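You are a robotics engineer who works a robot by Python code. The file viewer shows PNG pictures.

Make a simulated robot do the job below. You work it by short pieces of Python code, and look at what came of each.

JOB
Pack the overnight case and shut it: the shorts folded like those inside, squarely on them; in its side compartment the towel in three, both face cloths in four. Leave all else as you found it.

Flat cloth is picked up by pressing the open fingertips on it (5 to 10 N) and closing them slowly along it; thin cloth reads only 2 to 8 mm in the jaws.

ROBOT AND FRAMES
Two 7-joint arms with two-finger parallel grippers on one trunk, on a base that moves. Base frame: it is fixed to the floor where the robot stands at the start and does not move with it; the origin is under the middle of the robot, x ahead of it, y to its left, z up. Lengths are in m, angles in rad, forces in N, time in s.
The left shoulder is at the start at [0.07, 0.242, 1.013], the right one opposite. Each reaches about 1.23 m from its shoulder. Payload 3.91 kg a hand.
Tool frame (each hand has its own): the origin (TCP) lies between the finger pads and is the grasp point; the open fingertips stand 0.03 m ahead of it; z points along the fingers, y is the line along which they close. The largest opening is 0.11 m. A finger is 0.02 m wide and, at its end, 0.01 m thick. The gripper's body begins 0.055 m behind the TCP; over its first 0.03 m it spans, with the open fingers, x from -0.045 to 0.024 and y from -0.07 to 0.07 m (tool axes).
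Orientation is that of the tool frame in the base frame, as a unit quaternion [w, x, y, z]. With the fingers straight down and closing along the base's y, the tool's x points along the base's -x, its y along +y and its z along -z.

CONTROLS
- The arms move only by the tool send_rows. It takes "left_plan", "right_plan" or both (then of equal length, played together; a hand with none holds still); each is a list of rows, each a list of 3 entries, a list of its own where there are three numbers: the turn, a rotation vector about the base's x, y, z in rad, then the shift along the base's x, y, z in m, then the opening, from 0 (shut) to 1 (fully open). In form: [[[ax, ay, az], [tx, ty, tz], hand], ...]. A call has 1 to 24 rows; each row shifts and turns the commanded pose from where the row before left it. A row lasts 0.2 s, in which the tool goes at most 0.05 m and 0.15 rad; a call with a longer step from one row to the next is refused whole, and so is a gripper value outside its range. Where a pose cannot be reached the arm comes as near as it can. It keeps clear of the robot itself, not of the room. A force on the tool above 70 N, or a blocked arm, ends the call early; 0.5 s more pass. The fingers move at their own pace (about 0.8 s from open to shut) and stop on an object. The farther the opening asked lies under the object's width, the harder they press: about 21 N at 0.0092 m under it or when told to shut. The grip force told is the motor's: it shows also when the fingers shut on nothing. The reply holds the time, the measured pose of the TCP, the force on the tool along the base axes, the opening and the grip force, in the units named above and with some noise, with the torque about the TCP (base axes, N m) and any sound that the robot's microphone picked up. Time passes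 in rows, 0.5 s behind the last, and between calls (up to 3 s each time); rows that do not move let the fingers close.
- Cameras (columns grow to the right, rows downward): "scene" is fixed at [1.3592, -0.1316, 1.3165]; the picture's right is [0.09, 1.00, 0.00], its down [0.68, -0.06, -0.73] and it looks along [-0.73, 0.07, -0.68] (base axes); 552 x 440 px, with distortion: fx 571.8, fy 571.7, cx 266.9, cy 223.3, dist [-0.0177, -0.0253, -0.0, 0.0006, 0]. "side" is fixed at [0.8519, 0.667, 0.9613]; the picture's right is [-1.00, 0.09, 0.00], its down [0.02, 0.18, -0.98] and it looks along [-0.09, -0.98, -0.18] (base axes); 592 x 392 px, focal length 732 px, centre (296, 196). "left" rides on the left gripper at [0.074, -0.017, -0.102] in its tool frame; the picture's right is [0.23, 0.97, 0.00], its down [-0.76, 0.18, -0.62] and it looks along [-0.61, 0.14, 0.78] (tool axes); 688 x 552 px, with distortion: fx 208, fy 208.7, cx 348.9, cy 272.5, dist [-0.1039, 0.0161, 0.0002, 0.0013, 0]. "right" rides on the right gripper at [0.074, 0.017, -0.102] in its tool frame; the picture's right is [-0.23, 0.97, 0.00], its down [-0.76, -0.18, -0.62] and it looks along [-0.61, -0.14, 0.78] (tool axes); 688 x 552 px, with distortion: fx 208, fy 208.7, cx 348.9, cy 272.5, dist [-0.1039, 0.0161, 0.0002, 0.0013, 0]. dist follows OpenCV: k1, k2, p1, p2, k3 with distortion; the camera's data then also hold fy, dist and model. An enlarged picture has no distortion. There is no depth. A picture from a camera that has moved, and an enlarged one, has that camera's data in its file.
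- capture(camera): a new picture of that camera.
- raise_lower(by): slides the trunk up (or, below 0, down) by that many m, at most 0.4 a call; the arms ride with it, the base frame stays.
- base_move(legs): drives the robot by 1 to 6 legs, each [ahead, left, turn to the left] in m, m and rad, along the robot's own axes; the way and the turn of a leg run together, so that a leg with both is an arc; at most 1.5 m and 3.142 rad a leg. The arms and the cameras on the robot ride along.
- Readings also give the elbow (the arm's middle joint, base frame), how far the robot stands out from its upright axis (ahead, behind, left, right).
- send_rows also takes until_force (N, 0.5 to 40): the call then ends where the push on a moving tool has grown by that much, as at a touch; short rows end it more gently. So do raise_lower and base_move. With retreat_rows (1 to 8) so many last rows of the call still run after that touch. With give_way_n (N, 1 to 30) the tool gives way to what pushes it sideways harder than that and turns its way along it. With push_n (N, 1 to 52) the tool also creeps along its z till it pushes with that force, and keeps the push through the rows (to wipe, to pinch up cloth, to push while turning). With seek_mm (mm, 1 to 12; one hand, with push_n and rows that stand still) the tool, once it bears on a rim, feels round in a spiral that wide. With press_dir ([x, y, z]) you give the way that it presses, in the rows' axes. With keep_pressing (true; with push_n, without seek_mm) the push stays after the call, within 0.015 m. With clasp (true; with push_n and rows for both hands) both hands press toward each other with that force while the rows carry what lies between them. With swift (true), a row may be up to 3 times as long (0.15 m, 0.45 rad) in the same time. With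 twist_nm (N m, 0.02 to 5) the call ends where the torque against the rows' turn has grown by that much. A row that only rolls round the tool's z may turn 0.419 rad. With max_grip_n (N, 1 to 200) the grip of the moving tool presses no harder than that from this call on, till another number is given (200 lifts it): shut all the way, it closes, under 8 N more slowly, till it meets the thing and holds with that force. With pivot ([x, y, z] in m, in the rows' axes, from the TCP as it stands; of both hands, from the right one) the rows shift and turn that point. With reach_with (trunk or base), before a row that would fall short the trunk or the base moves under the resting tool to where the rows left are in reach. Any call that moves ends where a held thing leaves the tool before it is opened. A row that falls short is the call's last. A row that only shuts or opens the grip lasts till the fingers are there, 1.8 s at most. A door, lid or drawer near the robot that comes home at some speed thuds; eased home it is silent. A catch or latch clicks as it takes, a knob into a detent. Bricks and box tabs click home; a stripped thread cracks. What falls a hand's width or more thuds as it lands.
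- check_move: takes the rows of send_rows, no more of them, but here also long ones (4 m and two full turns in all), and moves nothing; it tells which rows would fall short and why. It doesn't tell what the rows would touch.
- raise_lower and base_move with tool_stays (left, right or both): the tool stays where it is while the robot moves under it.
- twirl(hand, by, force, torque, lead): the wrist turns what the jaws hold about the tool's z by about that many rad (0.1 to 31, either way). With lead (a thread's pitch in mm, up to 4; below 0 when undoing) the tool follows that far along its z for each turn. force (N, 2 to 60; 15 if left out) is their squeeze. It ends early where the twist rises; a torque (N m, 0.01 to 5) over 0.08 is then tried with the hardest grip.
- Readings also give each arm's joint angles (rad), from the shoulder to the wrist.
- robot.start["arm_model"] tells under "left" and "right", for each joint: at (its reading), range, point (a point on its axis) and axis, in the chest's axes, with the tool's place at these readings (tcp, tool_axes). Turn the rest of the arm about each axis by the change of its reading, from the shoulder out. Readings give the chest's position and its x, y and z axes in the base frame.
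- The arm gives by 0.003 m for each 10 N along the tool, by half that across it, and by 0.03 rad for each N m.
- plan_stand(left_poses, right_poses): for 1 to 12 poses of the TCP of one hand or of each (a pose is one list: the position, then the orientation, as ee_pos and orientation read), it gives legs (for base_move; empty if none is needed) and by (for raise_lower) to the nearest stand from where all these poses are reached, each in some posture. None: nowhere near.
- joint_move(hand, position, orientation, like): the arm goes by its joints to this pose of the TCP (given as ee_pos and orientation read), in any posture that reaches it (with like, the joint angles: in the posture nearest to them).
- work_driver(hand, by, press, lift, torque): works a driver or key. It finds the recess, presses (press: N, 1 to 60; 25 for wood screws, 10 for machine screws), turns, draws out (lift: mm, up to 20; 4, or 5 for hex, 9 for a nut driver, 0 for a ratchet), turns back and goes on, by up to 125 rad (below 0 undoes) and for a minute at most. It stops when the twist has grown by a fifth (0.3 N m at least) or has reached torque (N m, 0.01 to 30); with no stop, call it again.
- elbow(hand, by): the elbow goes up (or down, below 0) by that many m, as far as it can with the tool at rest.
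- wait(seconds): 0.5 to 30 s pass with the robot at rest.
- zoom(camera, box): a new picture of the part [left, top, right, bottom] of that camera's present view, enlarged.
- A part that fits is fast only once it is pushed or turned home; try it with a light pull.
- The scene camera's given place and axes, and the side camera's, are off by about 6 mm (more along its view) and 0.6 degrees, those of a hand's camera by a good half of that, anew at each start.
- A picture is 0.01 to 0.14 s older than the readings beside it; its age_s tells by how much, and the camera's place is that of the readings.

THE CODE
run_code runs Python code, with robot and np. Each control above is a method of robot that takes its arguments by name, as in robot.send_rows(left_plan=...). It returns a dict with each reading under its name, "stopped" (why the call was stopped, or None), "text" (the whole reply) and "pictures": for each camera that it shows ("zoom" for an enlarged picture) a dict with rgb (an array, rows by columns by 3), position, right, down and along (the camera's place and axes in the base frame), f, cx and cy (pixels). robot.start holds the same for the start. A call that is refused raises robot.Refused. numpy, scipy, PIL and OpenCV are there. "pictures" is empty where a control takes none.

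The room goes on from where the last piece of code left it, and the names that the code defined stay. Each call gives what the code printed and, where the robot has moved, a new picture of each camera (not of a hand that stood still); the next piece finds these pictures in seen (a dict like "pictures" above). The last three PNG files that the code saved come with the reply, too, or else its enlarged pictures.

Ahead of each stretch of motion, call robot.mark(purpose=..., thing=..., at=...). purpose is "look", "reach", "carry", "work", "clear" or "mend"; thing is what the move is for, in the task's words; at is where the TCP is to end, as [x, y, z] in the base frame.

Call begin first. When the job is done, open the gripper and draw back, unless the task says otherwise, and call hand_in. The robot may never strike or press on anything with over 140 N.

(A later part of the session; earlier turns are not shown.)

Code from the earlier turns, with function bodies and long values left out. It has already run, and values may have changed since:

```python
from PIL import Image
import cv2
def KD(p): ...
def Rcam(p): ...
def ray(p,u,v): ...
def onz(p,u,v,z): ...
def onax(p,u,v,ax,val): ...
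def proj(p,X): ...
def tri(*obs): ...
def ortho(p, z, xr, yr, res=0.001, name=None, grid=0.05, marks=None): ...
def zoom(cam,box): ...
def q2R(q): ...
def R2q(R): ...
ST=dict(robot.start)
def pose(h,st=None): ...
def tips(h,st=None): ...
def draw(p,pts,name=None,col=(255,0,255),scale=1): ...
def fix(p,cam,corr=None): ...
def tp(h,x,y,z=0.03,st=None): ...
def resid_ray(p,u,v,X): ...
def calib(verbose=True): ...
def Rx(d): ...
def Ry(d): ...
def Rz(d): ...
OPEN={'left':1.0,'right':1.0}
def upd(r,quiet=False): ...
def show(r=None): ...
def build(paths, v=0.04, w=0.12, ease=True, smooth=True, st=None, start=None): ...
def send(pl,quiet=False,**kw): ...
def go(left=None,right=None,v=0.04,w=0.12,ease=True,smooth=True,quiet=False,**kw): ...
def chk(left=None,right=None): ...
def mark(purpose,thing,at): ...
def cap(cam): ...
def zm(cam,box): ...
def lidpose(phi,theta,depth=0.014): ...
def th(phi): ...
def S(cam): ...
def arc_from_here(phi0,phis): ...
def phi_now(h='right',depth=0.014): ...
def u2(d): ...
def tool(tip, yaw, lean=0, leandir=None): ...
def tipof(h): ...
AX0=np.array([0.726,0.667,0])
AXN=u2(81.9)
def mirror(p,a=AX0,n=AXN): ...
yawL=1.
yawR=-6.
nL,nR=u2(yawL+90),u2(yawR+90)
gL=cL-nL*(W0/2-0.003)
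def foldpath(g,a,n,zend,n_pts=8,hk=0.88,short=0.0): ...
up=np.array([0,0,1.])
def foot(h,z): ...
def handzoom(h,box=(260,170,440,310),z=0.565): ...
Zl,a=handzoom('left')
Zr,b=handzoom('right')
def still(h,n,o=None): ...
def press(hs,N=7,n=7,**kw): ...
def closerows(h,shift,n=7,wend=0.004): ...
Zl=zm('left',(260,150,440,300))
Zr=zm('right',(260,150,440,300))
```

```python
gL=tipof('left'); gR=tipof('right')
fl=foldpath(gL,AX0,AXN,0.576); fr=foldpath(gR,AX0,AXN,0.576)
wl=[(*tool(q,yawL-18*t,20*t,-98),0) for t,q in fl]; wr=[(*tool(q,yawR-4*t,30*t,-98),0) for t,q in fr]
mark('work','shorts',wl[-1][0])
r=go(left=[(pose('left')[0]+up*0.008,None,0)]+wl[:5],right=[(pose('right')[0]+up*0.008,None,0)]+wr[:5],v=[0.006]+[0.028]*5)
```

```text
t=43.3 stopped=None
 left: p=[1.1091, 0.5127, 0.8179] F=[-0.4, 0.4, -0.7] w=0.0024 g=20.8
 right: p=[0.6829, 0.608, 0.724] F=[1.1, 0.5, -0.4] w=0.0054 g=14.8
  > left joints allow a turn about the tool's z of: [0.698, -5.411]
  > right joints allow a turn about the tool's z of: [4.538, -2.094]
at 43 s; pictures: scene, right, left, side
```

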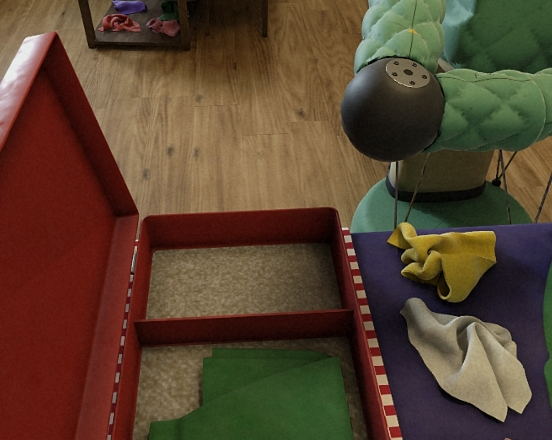

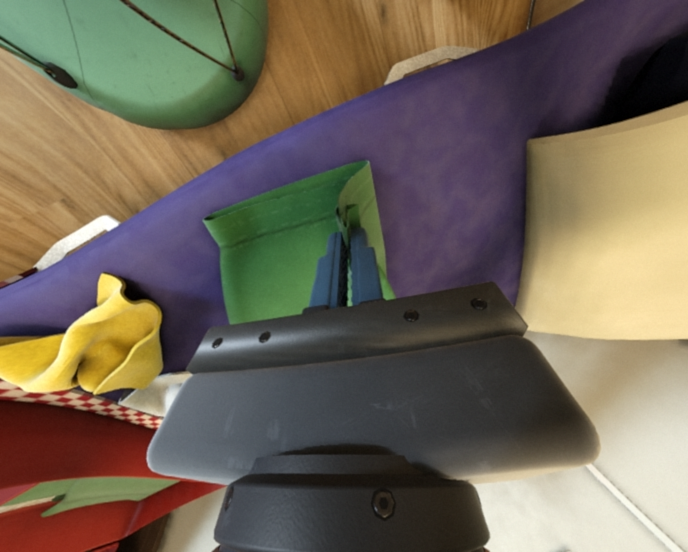

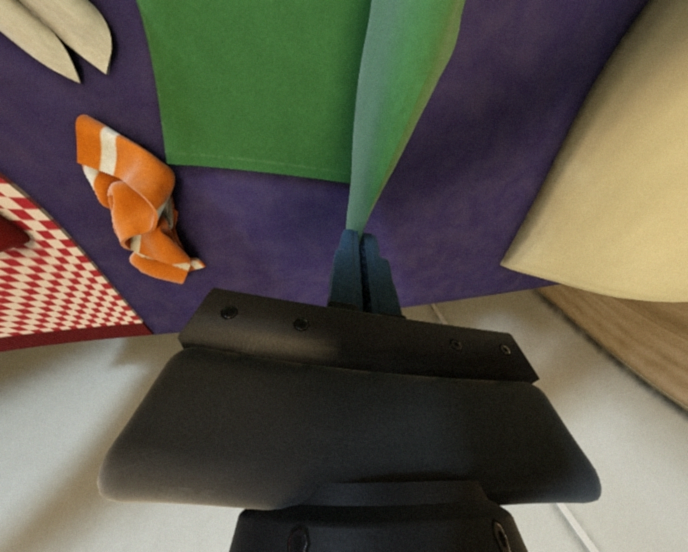

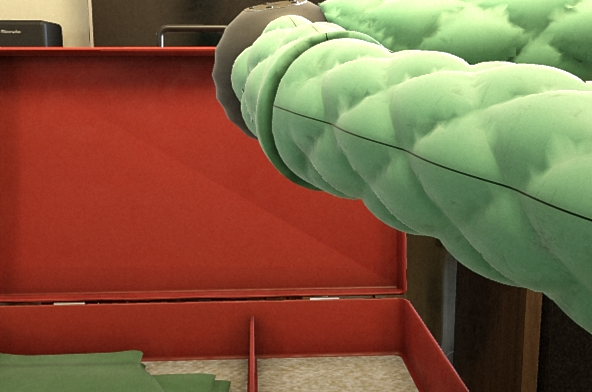

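```python
r=go(left=wl[5:],right=wr[5:],v=[0.028,0.028,0.022])
print(tipof('left'),tipof('right'),ST['left_elbow'],ST['right_elbow'])
```

```text
t=47.3 stopped=None
 left: p=[1.0824, 0.3345, 0.6043] F=[-0.2, 0.3, 0.3] w=0.0024 g=21.1
 right: p=[0.6683, 0.5041, 0.6026] F=[1.1, 0.5, 1.1] w=0.0054 g=15.1
  > left joints allow a turn about the tool's z of: [0.698, -5.585]
  > right joints allow a turn about the tool's z of: [5.411, -2.793]
[1.0838 0.3447 0.5761] [0.6705 0.519  0.5767] [0.819, 0.694, 0.902] [0.695, -0.077, 0.869]
at 47 s; pictures: scene, right, left, side
```

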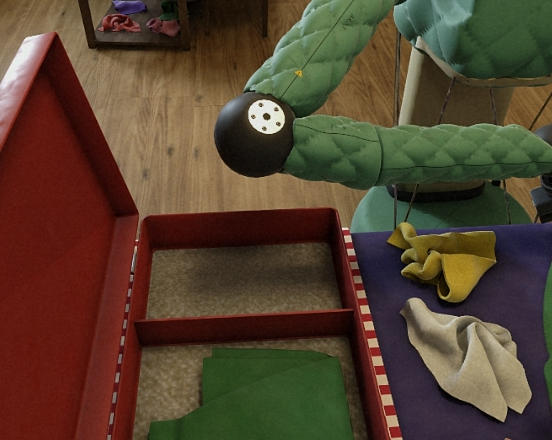

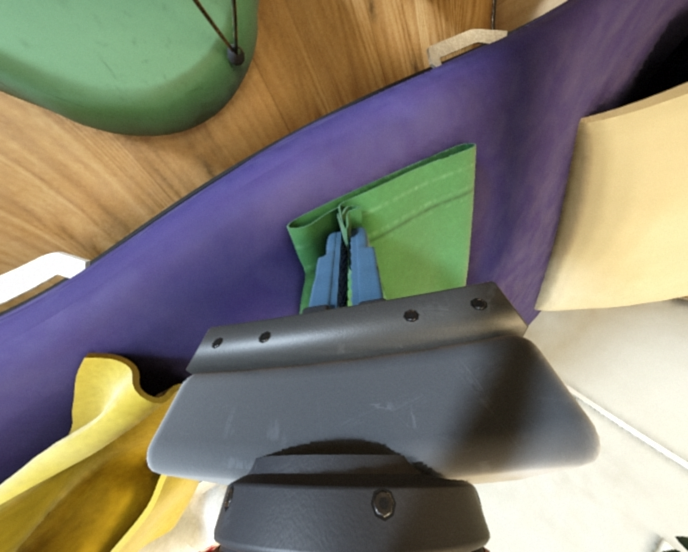

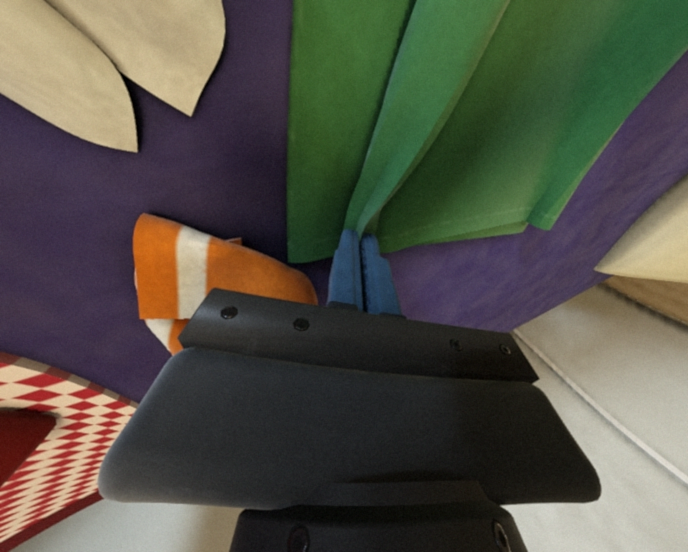

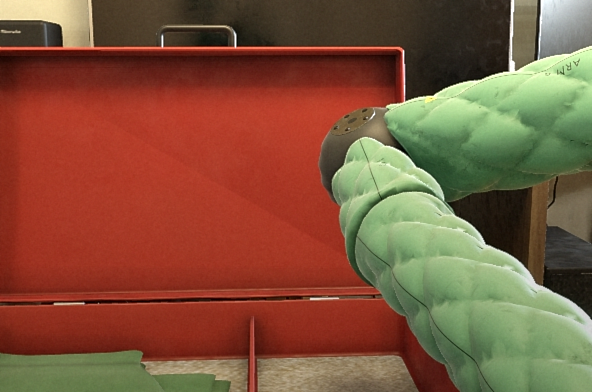

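```python
Zl=zm('left',(230,0,600,290)); Zr=zm('right',(270,130,490,310))
ortho(S('left'),0.568,(0.85,1.2),(0.2,0.7),0.0006,'o3.png',grid=0.05);
Image.fromarray(np.hstack([Zl['rgb'],Zr['rgb']])).save('h.png')
```

```text
at 47 s; pictures: o3.png, h.png
```

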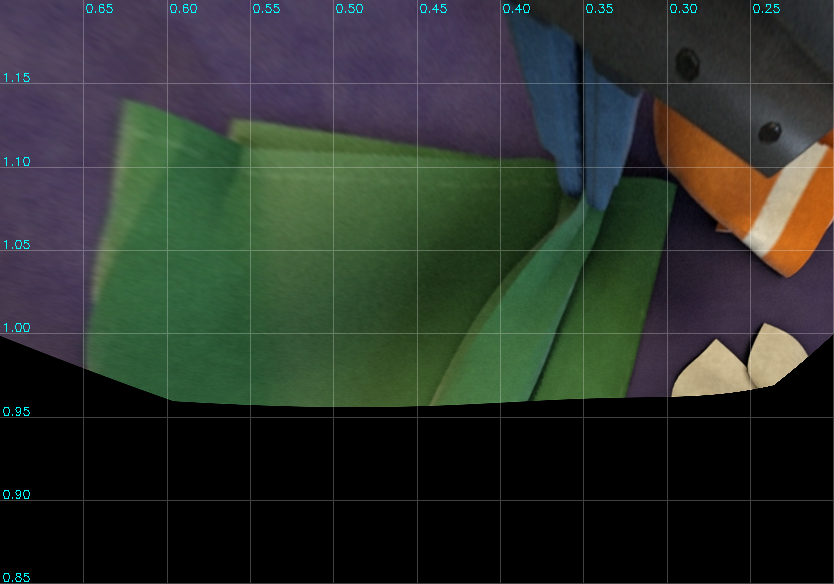

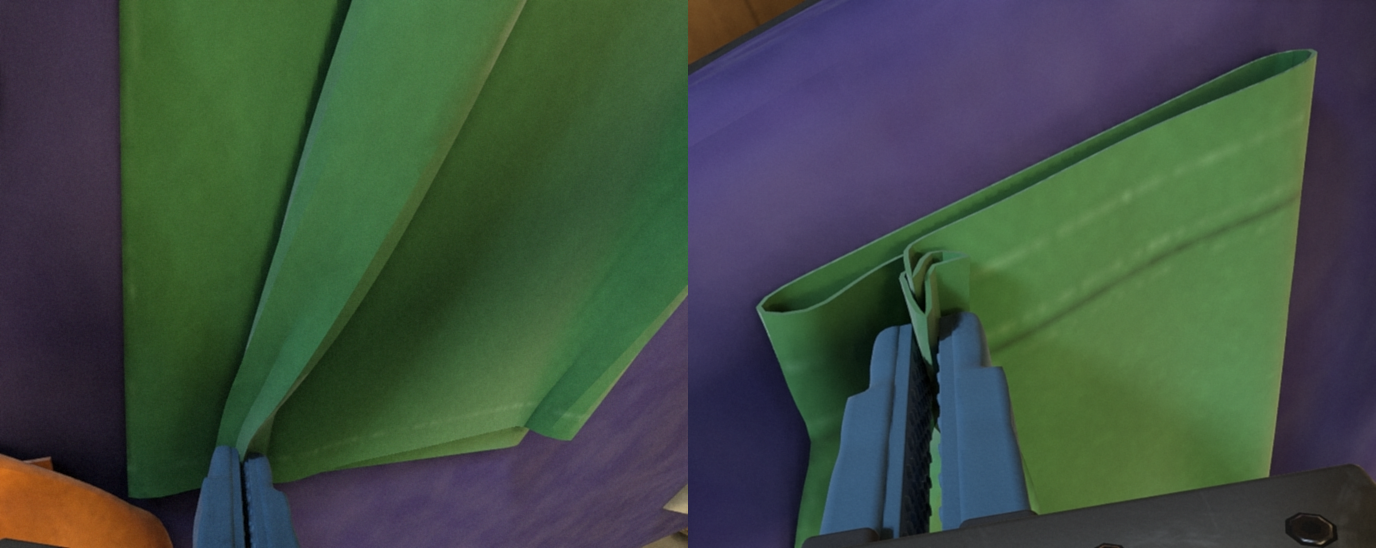

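```python
tL,tR=tipof('left'),tipof('right')
yL,yR=yawL-18,yawR-4
mark('work','shorts',tool(tL,yL)[0])
r=go(left=[(*tool(tL+[0,0.001,0.001],yL,12,-98),.16),(*tool(tL+AXN*0.004+[0,0,-0.004],yL,4,82),.36)],
     right=[(*tool(tR+[0,0.001,0.001],yR,18,-98),.16),(*tool(tR+AXN*0.004+[0,0,-0.004],yR,4,82),.36)],v=0.02)
print(tipof('left'),tipof('right'))
Zl=zm('left',(230,0,600,290)); Zr=zm('right',(250,130,490,310))
Image.fromarray(np.hstack([Zl['rgb'],Zr['rgb']])).save('h.png')
```

```text
t=49.6 stopped=None
 left: p=[1.085, 0.3503, 0.6021] F=[0.1, -0.1, 0.1] w=0.0398 g=0.0
 right: p=[0.671, 0.5269, 0.6012] F=[0.4, -0.3, 0.7] w=0.0392 g=0.1
  > left joints allow a turn about the tool's z of: [0.524, -5.585]
  > right joints allow a turn about the tool's z of: [4.363, -2.094]
[1.0847 0.3483 0.5722] [0.6707 0.5251 0.5713]
at 50 s; pictures: scene, right, left, side, h.png
```

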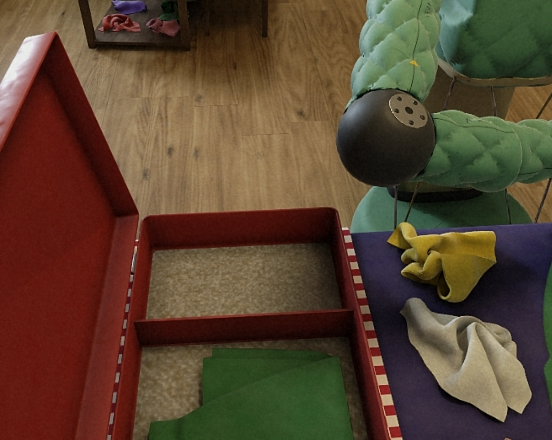

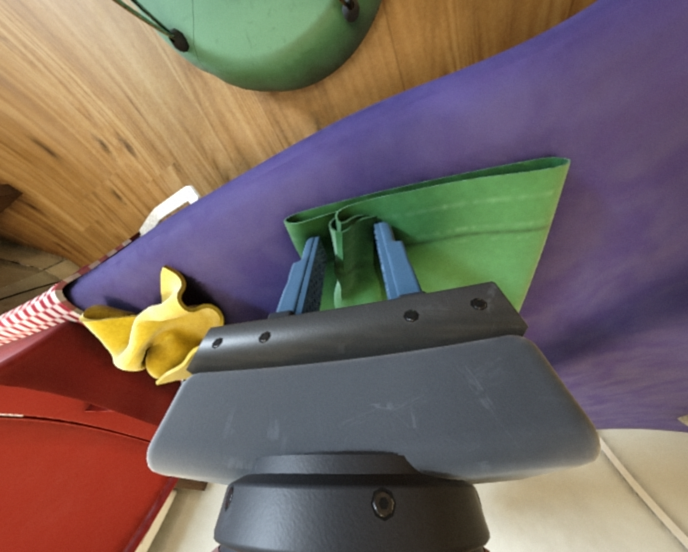

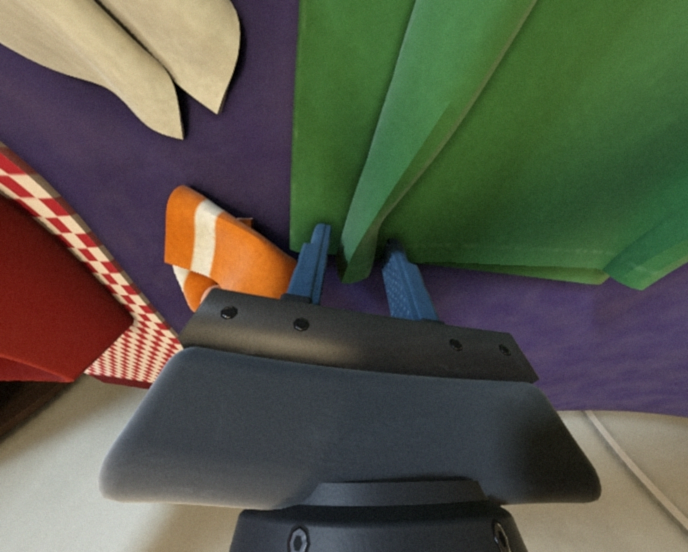

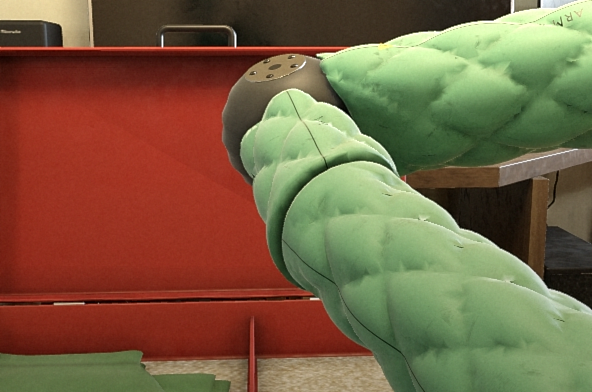

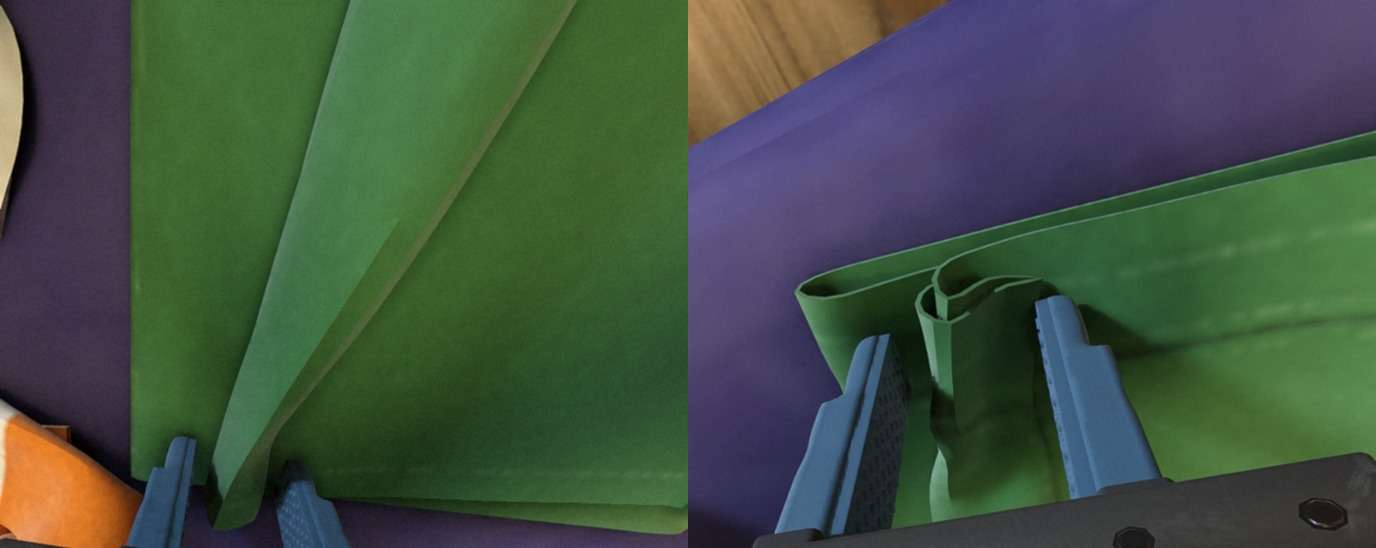

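```python
tL,tR=tipof('left'),tipof('right')
eL=tL-AXN*0.062+[-0.015,0,-0.001]; eR=tR-AXN*0.062+[0.004,0,0.000]
mark('work','shorts',tool(eL,yL)[0])
r=go(left=[(*tool(tL+[0,0,-0.0025],yL,6,82),.36),(*tool(eL,yL,10,82),.36)],
     right=[(*tool(tR+[0,0,-0.001],yR,6,82),.36),(*tool(eR,yR,10,82),.36)],v=[0.005,0.009],smooth=False)
print(tipof('left'),tipof('right'))
Zl=zm('left',(230,0,600,290)); Zr=zm('right',(250,130,490,310))
Image.fromarray(np.hstack([Zl['rgb'],Zr['rgb']])).save('h.png')
```

```text
t=51.9 stopped=None
 left: p=[1.0612, 0.2924, 0.6008] F=[0.3, 0.7, 0.5] w=0.0398 g=0.2
 right: p=[0.6665, 0.4687, 0.6014] F=[1.3, 1.9, 3.4] w=0.0397 g=0.4
  > left joints allow a turn about the tool's z of: [0.524, -5.585]
  > right joints allow a turn about the tool's z of: [4.363, -1.92]
[1.0605 0.2872 0.5713] [0.6657 0.4637 0.5718]
at 52 s; pictures: scene, right, left, side, h.png
```

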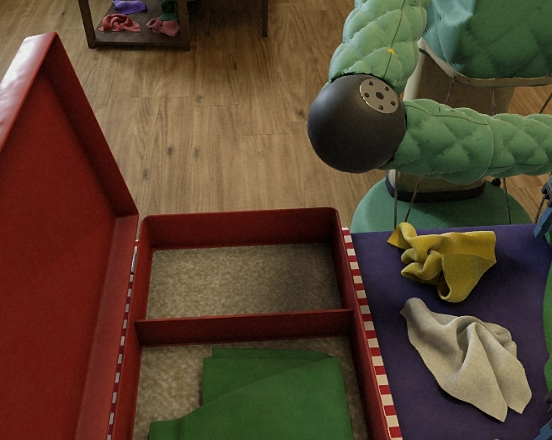

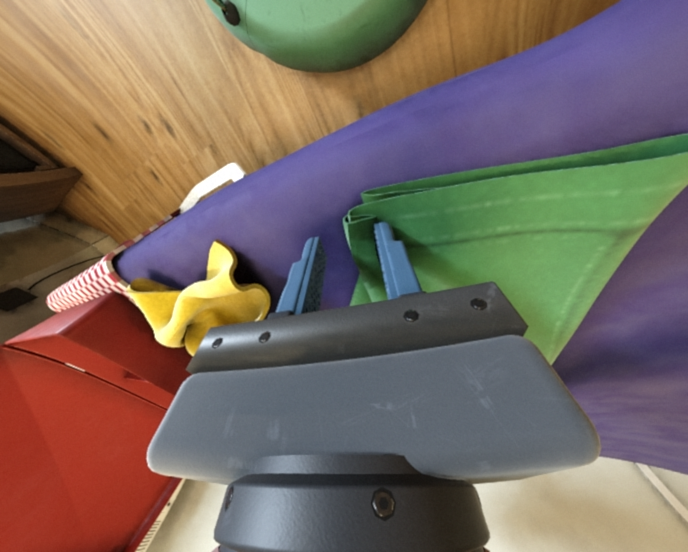

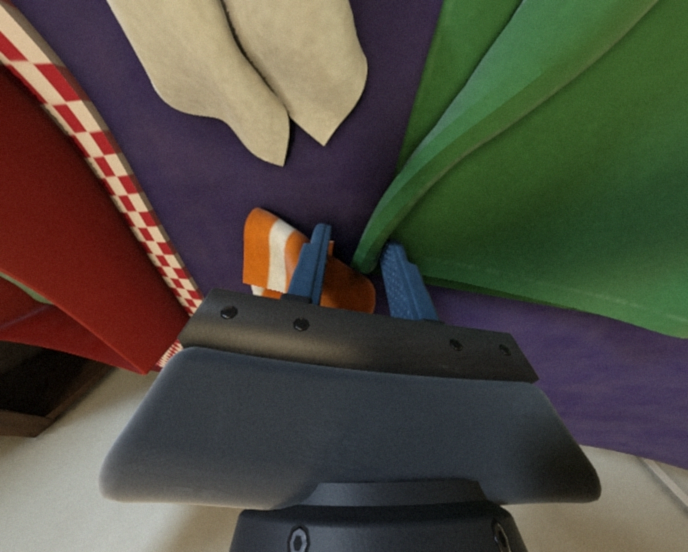

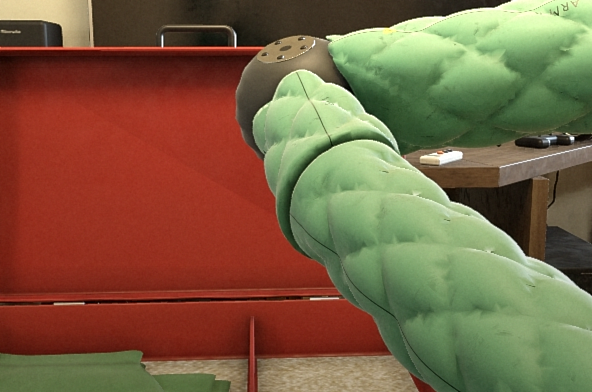

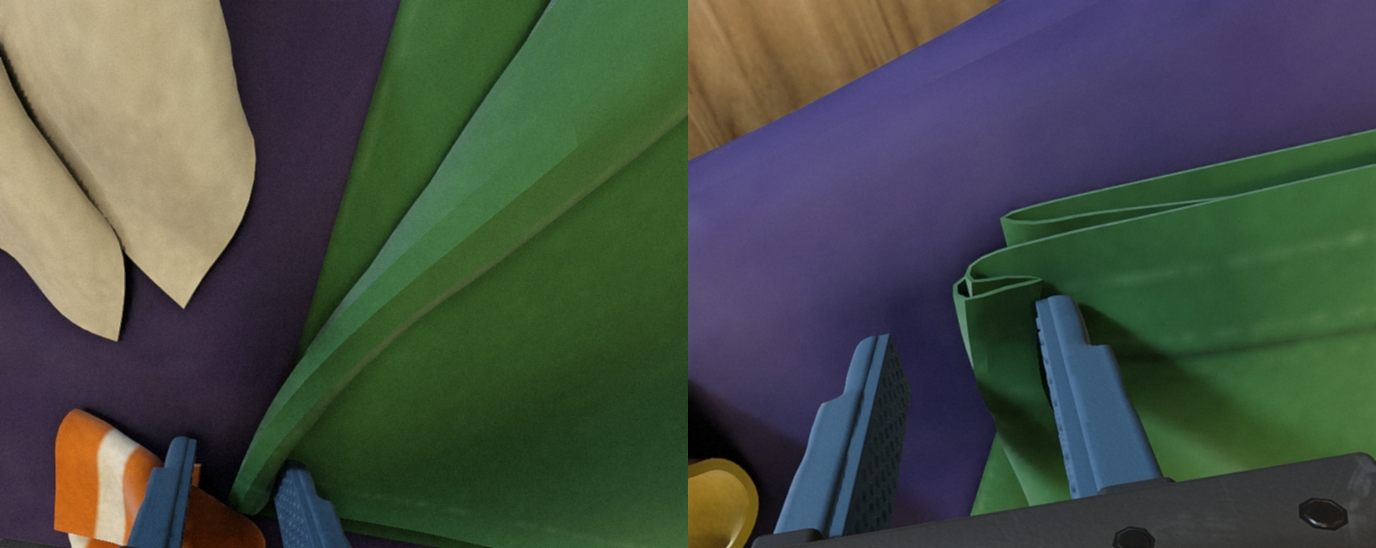

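```python
tL,tR=tipof('left'),tipof('right')
mark('clear','shorts',tool([1.0,0.40,0.77],-12)[0])
r=go(left=[(*tool(tL+up*0.04,yL,6,82),.4),(*tool([1.0,0.40,0.77],-12),.6)],
     right=[(*tool(tR+up*0.04,yR,6,82),.4),(*tool([0.69,0.47,0.77],-10),.6)],v=[0.025,0.04])
a=ortho(S('left'),0.568,(0.6,1.2),(0.22,0.72),0.0007,None,grid=0.05);b=ortho(S('right'),0.568,(0.6,1.2),(0.22,0.72),0.0007,None,grid=0.05)
Image.fromarray(np.hstack([a,b])).save('h.png')
```

```text
t=54.6 stopped=None
 left: p=[1.0003, 0.4, 0.7996] F=[0.3, 0.1, 0.2] w=0.0667 g=0.0
 right: p=[0.6902, 0.4699, 0.7992] F=[0.1, 0.1, 0.1] w=0.0642 g=0.1
  > left joints allow a turn about the tool's z of: [0.873, -5.061]
  > right joints allow a turn about the tool's z of: [4.189, -1.745]
at 55 s; pictures: scene, right, left, side, h.png
```

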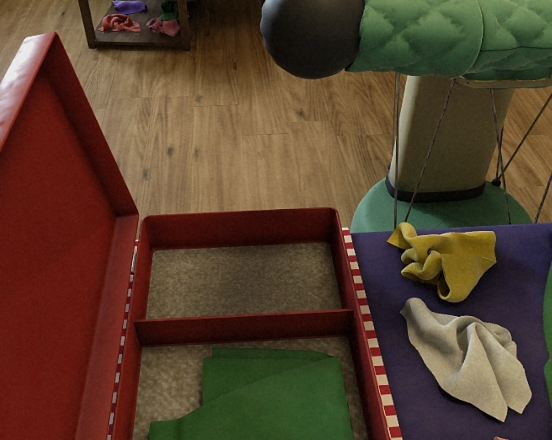

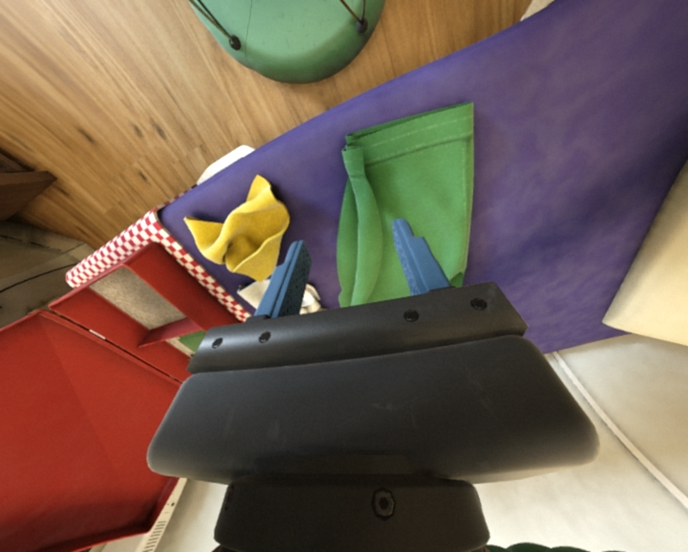

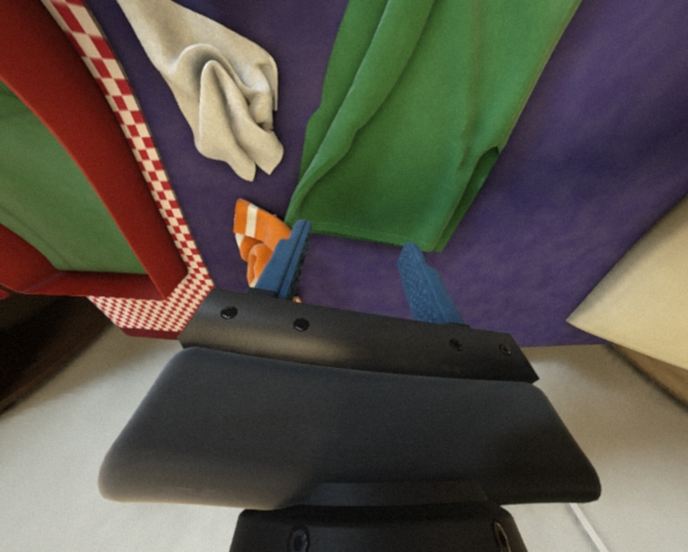

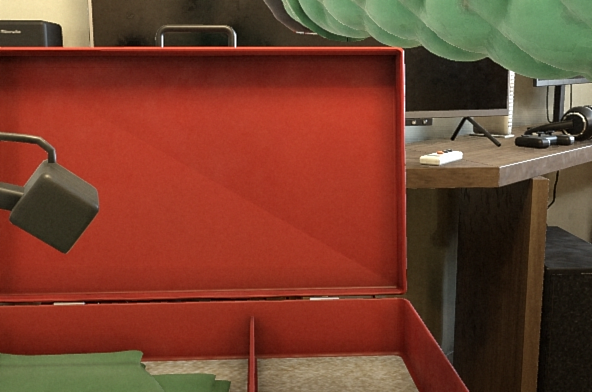

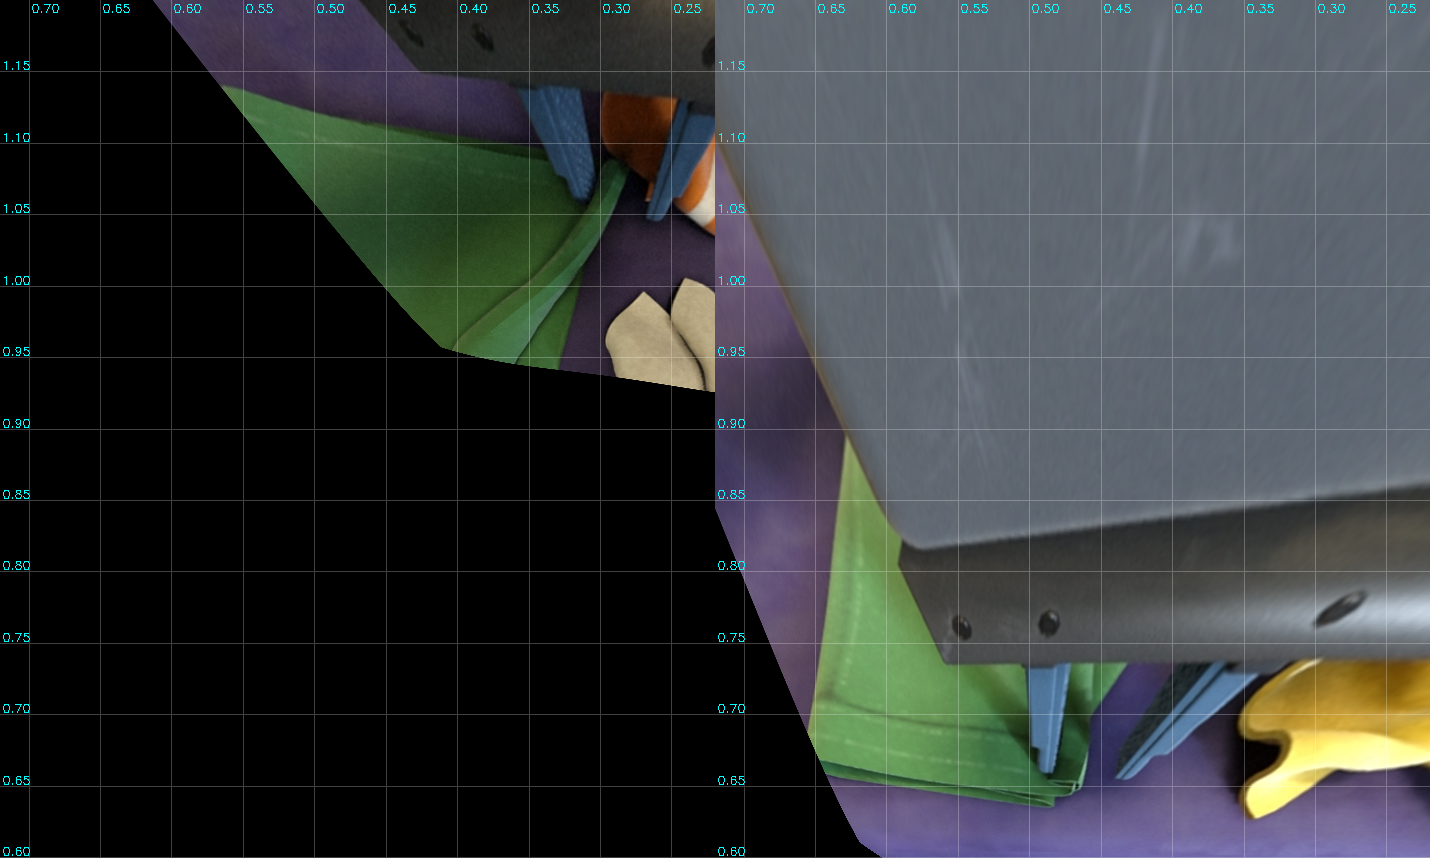

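```python
def hortho(cam,z,xr,yr,res=0.0007,name=None,grid=0.05,marks=None,tile=170):
    base=cap(cam); H,Wd=base['rgb'].shape[:2]
    xs=np.arange(xr[1],xr[0],-res); ys=np.arange(yr[1],yr[0],-res)
    XX,YY=np.meshgrid(xs,ys,indexing='ij'); P=np.stack([XX.ravel(),YY.ravel(),np.full(XX.size,z)],1)
    uv=proj(base,P); c=(P-base['position'])@Rcam(base).T
    ok=(uv[:,0]>=0)&(uv[:,0]<Wd)&(uv[:,1]>=0)&(uv[:,1]<(H if cam in('scene','side') else 365))&(np.hypot(c[:,0],c[:,1])<2.6*c[:,2])
    im=ortho(base,z,xr,yr,res,None,grid=None); im[~ok.reshape(XX.shape)]=0
    if ok.any():
        u0,v0=uv[ok].min(0); u1,v1=uv[ok].max(0)
        nu=int(np.ceil((u1-u0)/tile)); nv=int(np.ceil((v1-v0)/(tile*0.8)))
        for i in range(nu):
            for j in range(nv):
                a0,a1=u0+(u1-u0)*i/nu,u0+(u1-u0)*(i+1)/nu; b0,b1=v0+(v1-v0)*j/nv,v0+(v1-v0)*(j+1)/nv
                m=ok&(uv[:,0]>=a0)&(uv[:,0]<=a1)&(uv[:,1]>=b0)&(uv[:,1]<=b1)
                if m.sum()<50: continue
                Z=zm(cam,[max(0,a0-8),max(0,b0-8),min(Wd,a1+8),min(H,b1+8)])
                q=proj(Z,P); h2,w2=Z['rgb'].shape[:2]
                m&=(q[:,0]>=1)&(q[:,0]<w2-1)&(q[:,1]>=1)&(q[:,1]<h2-1)
                t=ortho(Z,z,xr,yr,res,None,grid=None); M=m.reshape(XX.shape)
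                if M.sum()<50: continue
                g=(im[M].astype(float).mean(0)+1)/(t[M].astype(float).mean(0)+1)
                im[M]=np.clip(t[M]*g,0,255).astype(np.uint8)
    return deco(im,xr,yr,res,grid,marks,name)
def deco(im,xr,yr,res,grid=0.05,marks=None,name=None):
    im=np.ascontiguousarray(im)
    if grid:
        ov=im.copy(); gx=np.arange(np.ceil(xr[0]/grid)*grid,xr[1],grid); gy=np.arange(np.ceil(yr[0]/grid)*grid,yr[1],grid)
        for x in gx: r=int(round((xr[1]-x)/res)); cv2.line(ov,(0,r),(im.shape[1],r),(255,255,255),1)
        for y in gy: c=int(round((yr[1]-y)/res)); cv2.line(ov,(c,0),(c,im.shape[0]),(255,255,255),1)
        im=cv2.addWeighted(im,0.8,ov,0.2,0)
        for x in gx: r=int(round((xr[1]-x)/res)); cv2.putText(im,f'{x:.2f}',(2,r-2),cv2.FONT_HERSHEY_SIMPLEX,0.4,(0,255,255),1)
        for y in gy: c=int(round((yr[1]-y)/res)); cv2.putText(im,f'{y:.2f}',(c+2,12),cv2.FONT_HERSHEY_SIMPLEX,0.4,(0,255,255),1)
    for m in (marks if marks is not None else []): cv2.circle(im,(int(round((yr[1]-m[1])/res)),int(round((xr[1]-m[0])/res))),4,(255,0,255),1)
    if name: Image.fromarray(im).save(name)
    return im
def both(z,xr,yr,res=0.0007,cams=('left','right'),name='h.png',**kw):
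    Image.fromarray(np.hstack([hortho(c,z,xr,yr,res,**kw) for c in cams])).save(name)
both(0.568,(0.6,1.2),(0.22,0.72))
Zl=zm('left',(270,60,530,270)); Zr=zm('right',(310,90,500,310))
Image.fromarray(np.hstack([Zl['rgb'],Zr['rgb']])).save('h2.png')
```

```text
at 55 s; pictures: h.png, h2.png
```

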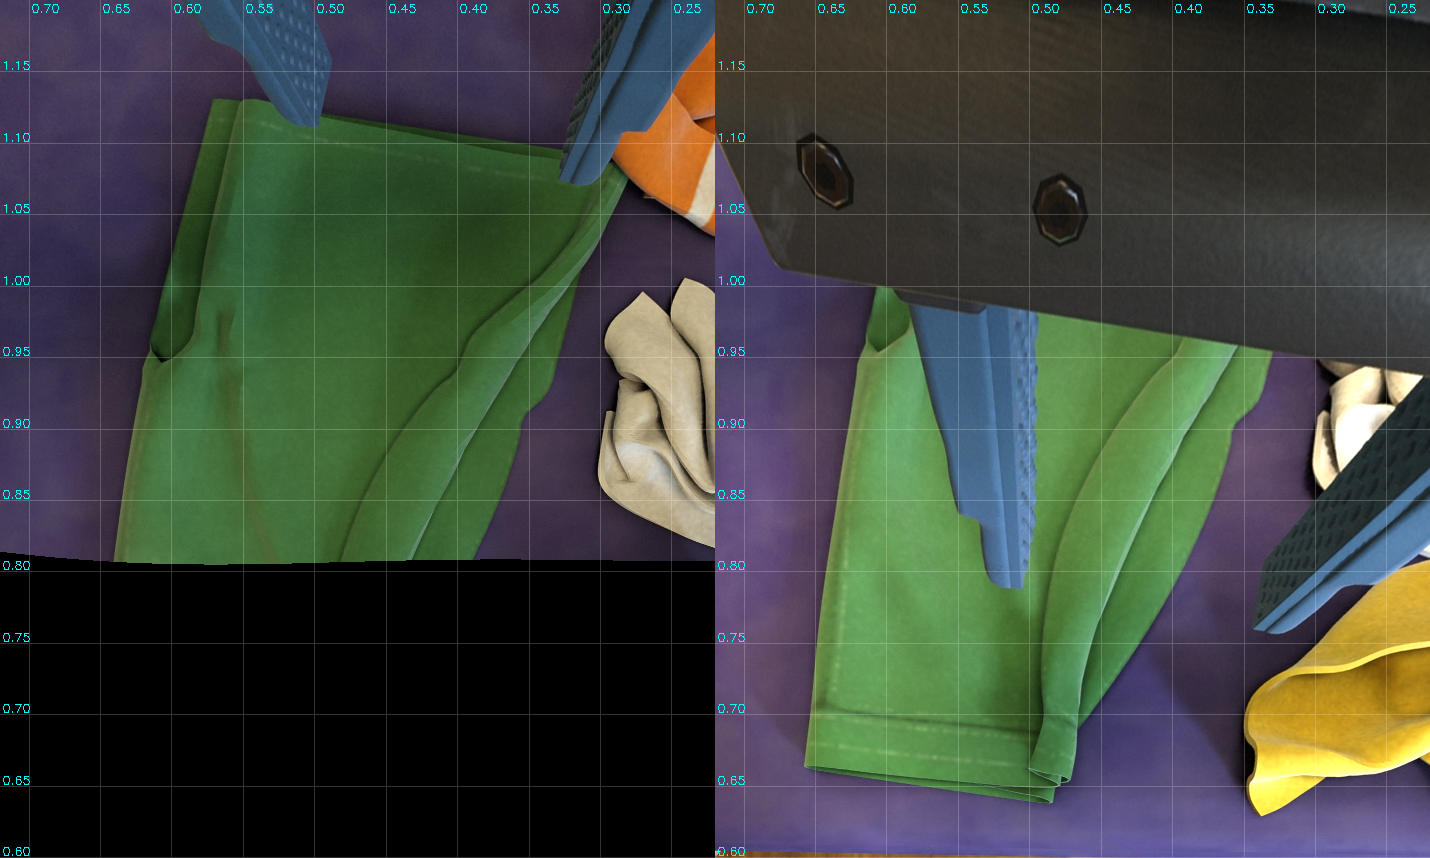

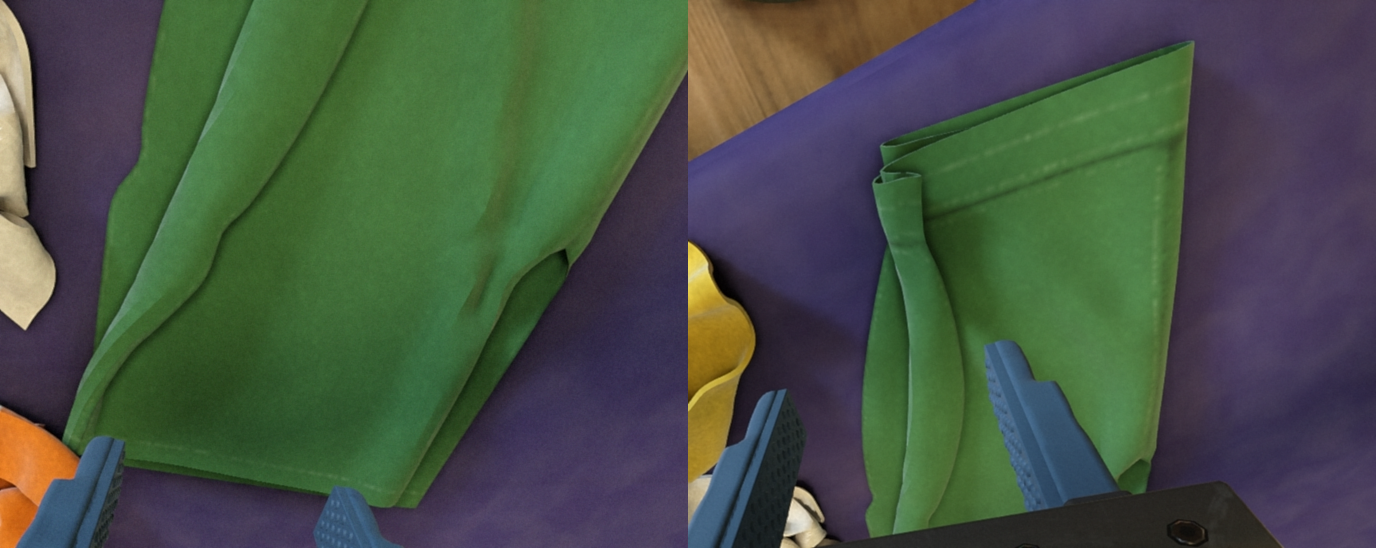

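```python
M=np.array([0.847,0.452,0.]); nb=u2(64.5); yf=65.3
t0=M-nb*0.0097
mark('mend','turned-back edge of the shorts',tool(t0+up*0.572,yf,15,64.5)[0])
r=go(left=[(*tool(t0+[0.03,0,0.68],45,10,64.5),.9),(*tool(t0+up*0.61,yf,15,64.5),.91),(*tool(t0+up*0.583,yf,15,64.5),.91)],v=[.04,.035,.02])
Zl=zm('left',(230,120,480,320)); draw(Zl,foot('left',0.571),'h.png');
```

```text
t=57.7 stopped=None
 left: p=[0.8469, 0.4504, 0.6126] F=[0.0, -0.4, 0.4] w=0.0986 g=0.0
 right: p=[0.6904, 0.4704, 0.7991] F=[0.2, -0.1, 0.1] w=0.0642 g=0.0
  > left joints allow a turn about the tool's z of: [2.269, -3.84]
at 58 s; pictures: scene, left, side, h.png
```

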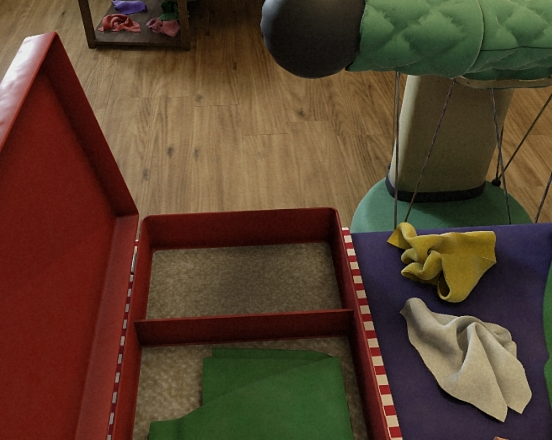

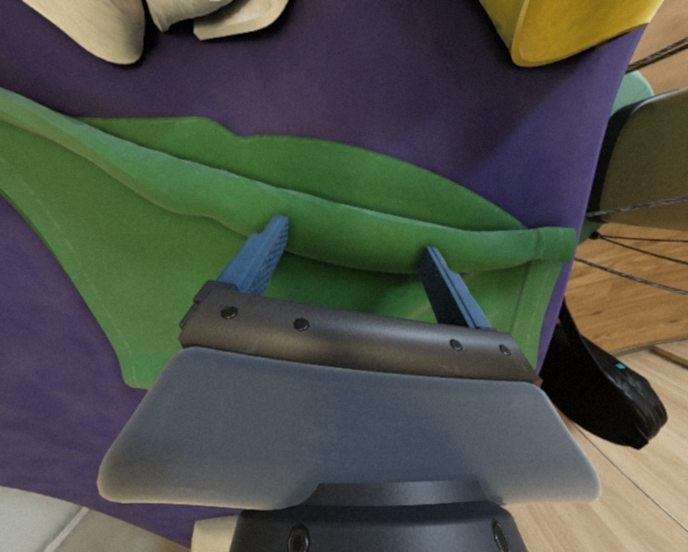

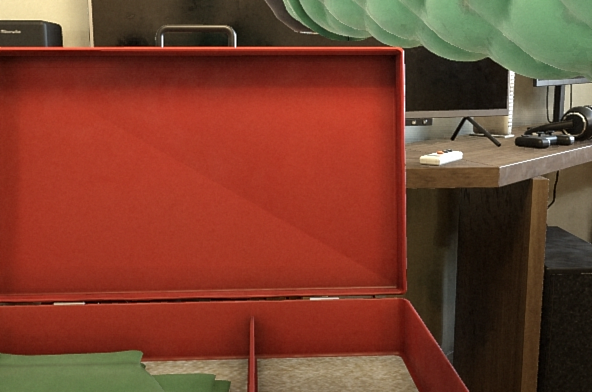

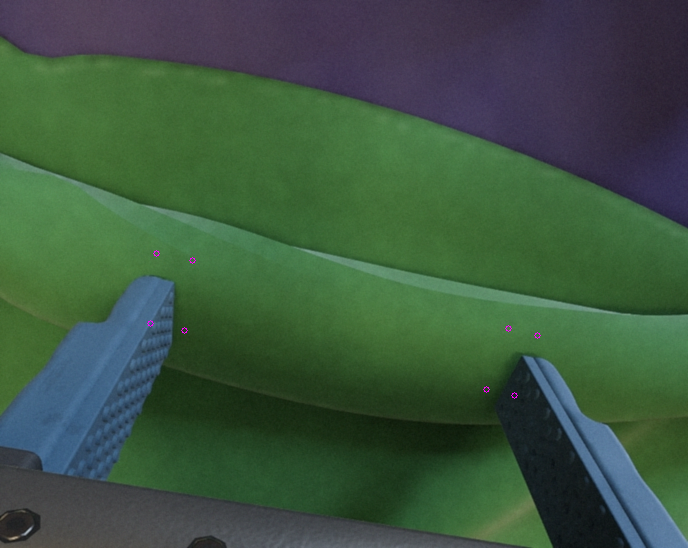

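```python
o=OPEN['left']
rows=[[[0,0,0],[float(x) for x in nb*0.0015+up*-0.003],o]]*2+still('left',5)+[[[0,0,0],[float(x) for x in -nb*0.062/9],o]]*9
r=send({'left_plan':rows},push_n=2.5)
print(tipof('left'))
```

```text
t=61.5 stopped=None
 left: p=[0.8205, 0.397, 0.6023] F=[-0.2, -0.1, 0.0] w=0.0986 g=0.0
 right: p=[0.6903, 0.4701, 0.7991] F=[0.2, -0.1, 0.1] w=0.0642 g=0.1
  > left joints allow a turn about the tool's z of: [2.443, -3.84]
[0.817  0.3901 0.5733]
at 62 s; pictures: scene, left, side
```

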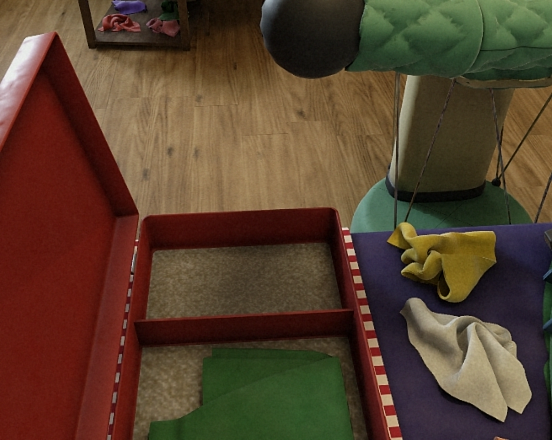

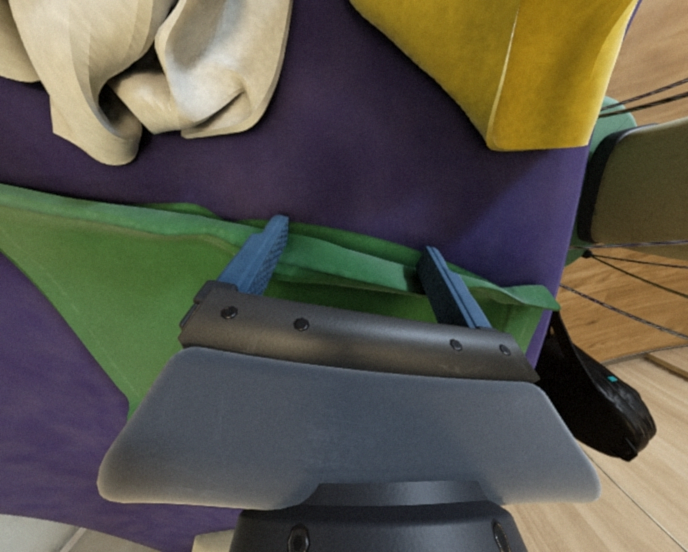

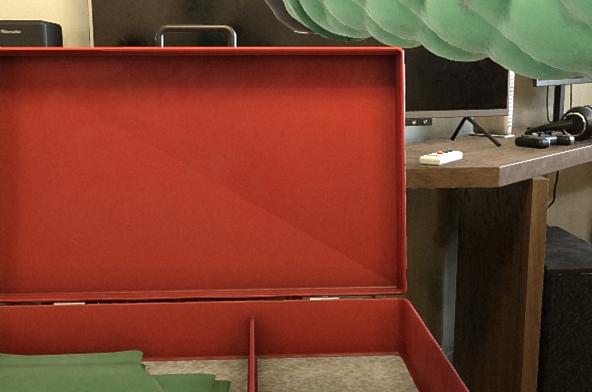

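```python
Zl=zm('left',(200,170,570,340)); Zr=zm('right',(300,100,490,310))
Image.fromarray(np.hstack([Zl['rgb'],Zr['rgb']])).save('h2.png')
both(0.572,(0.6,1.15),(0.22,0.72))
print(r['text'])
```

```text
clock: 61.5
left_ee_pos: [0.8205, 0.397, 0.6023]
left_orientation: [-0.113, -0.535, 0.835, -0.066]
left_contact_force: [-0.2, -0.1, 0.0]
left_torque: [0.01, 0.0, 0.01]
left_width: 0.0986
left_grip_force: 0.0
left_joint angles: [1.103, 0.436, -1.47, 1.923, -1.864, 1.4, -0.557]
left_elbow: [0.744, 0.933, 0.784]
right_ee_pos: [0.6903, 0.4701, 0.7991]
right_orientation: [0.0, 0.088, 0.996, -0.005]
right_contact_force: [0.2, -0.1, 0.1]
right_torque: [0.01, 0.03, 0.0]
right_width: 0.0642
right_grip_force: 0.1
right_joint angles: [1.679, 0.592, -1.712, 2.398, -1.574, 1.464, -1.164]
right_elbow: [0.757, -0.018, 1.054]
left joints allow a turn about the tool's z of: [2.443, -3.84]
trunk travel left (down, up): [-0.453, 0.487]
robot x, y, heading: [0.2204, 0.4951, 0.007]
stands out: [0.68, 0.27, 0.51, 0.6]
chest position: [0.2299, 0.4951, 1.0074]
chest axes: [[1.0, -0.0003, -0.0094], [0.0003, 1.0, 0.0007], [0.0094, -0.0007, 1.0]]
at 62 s; pictures: h2.png, h.png
```

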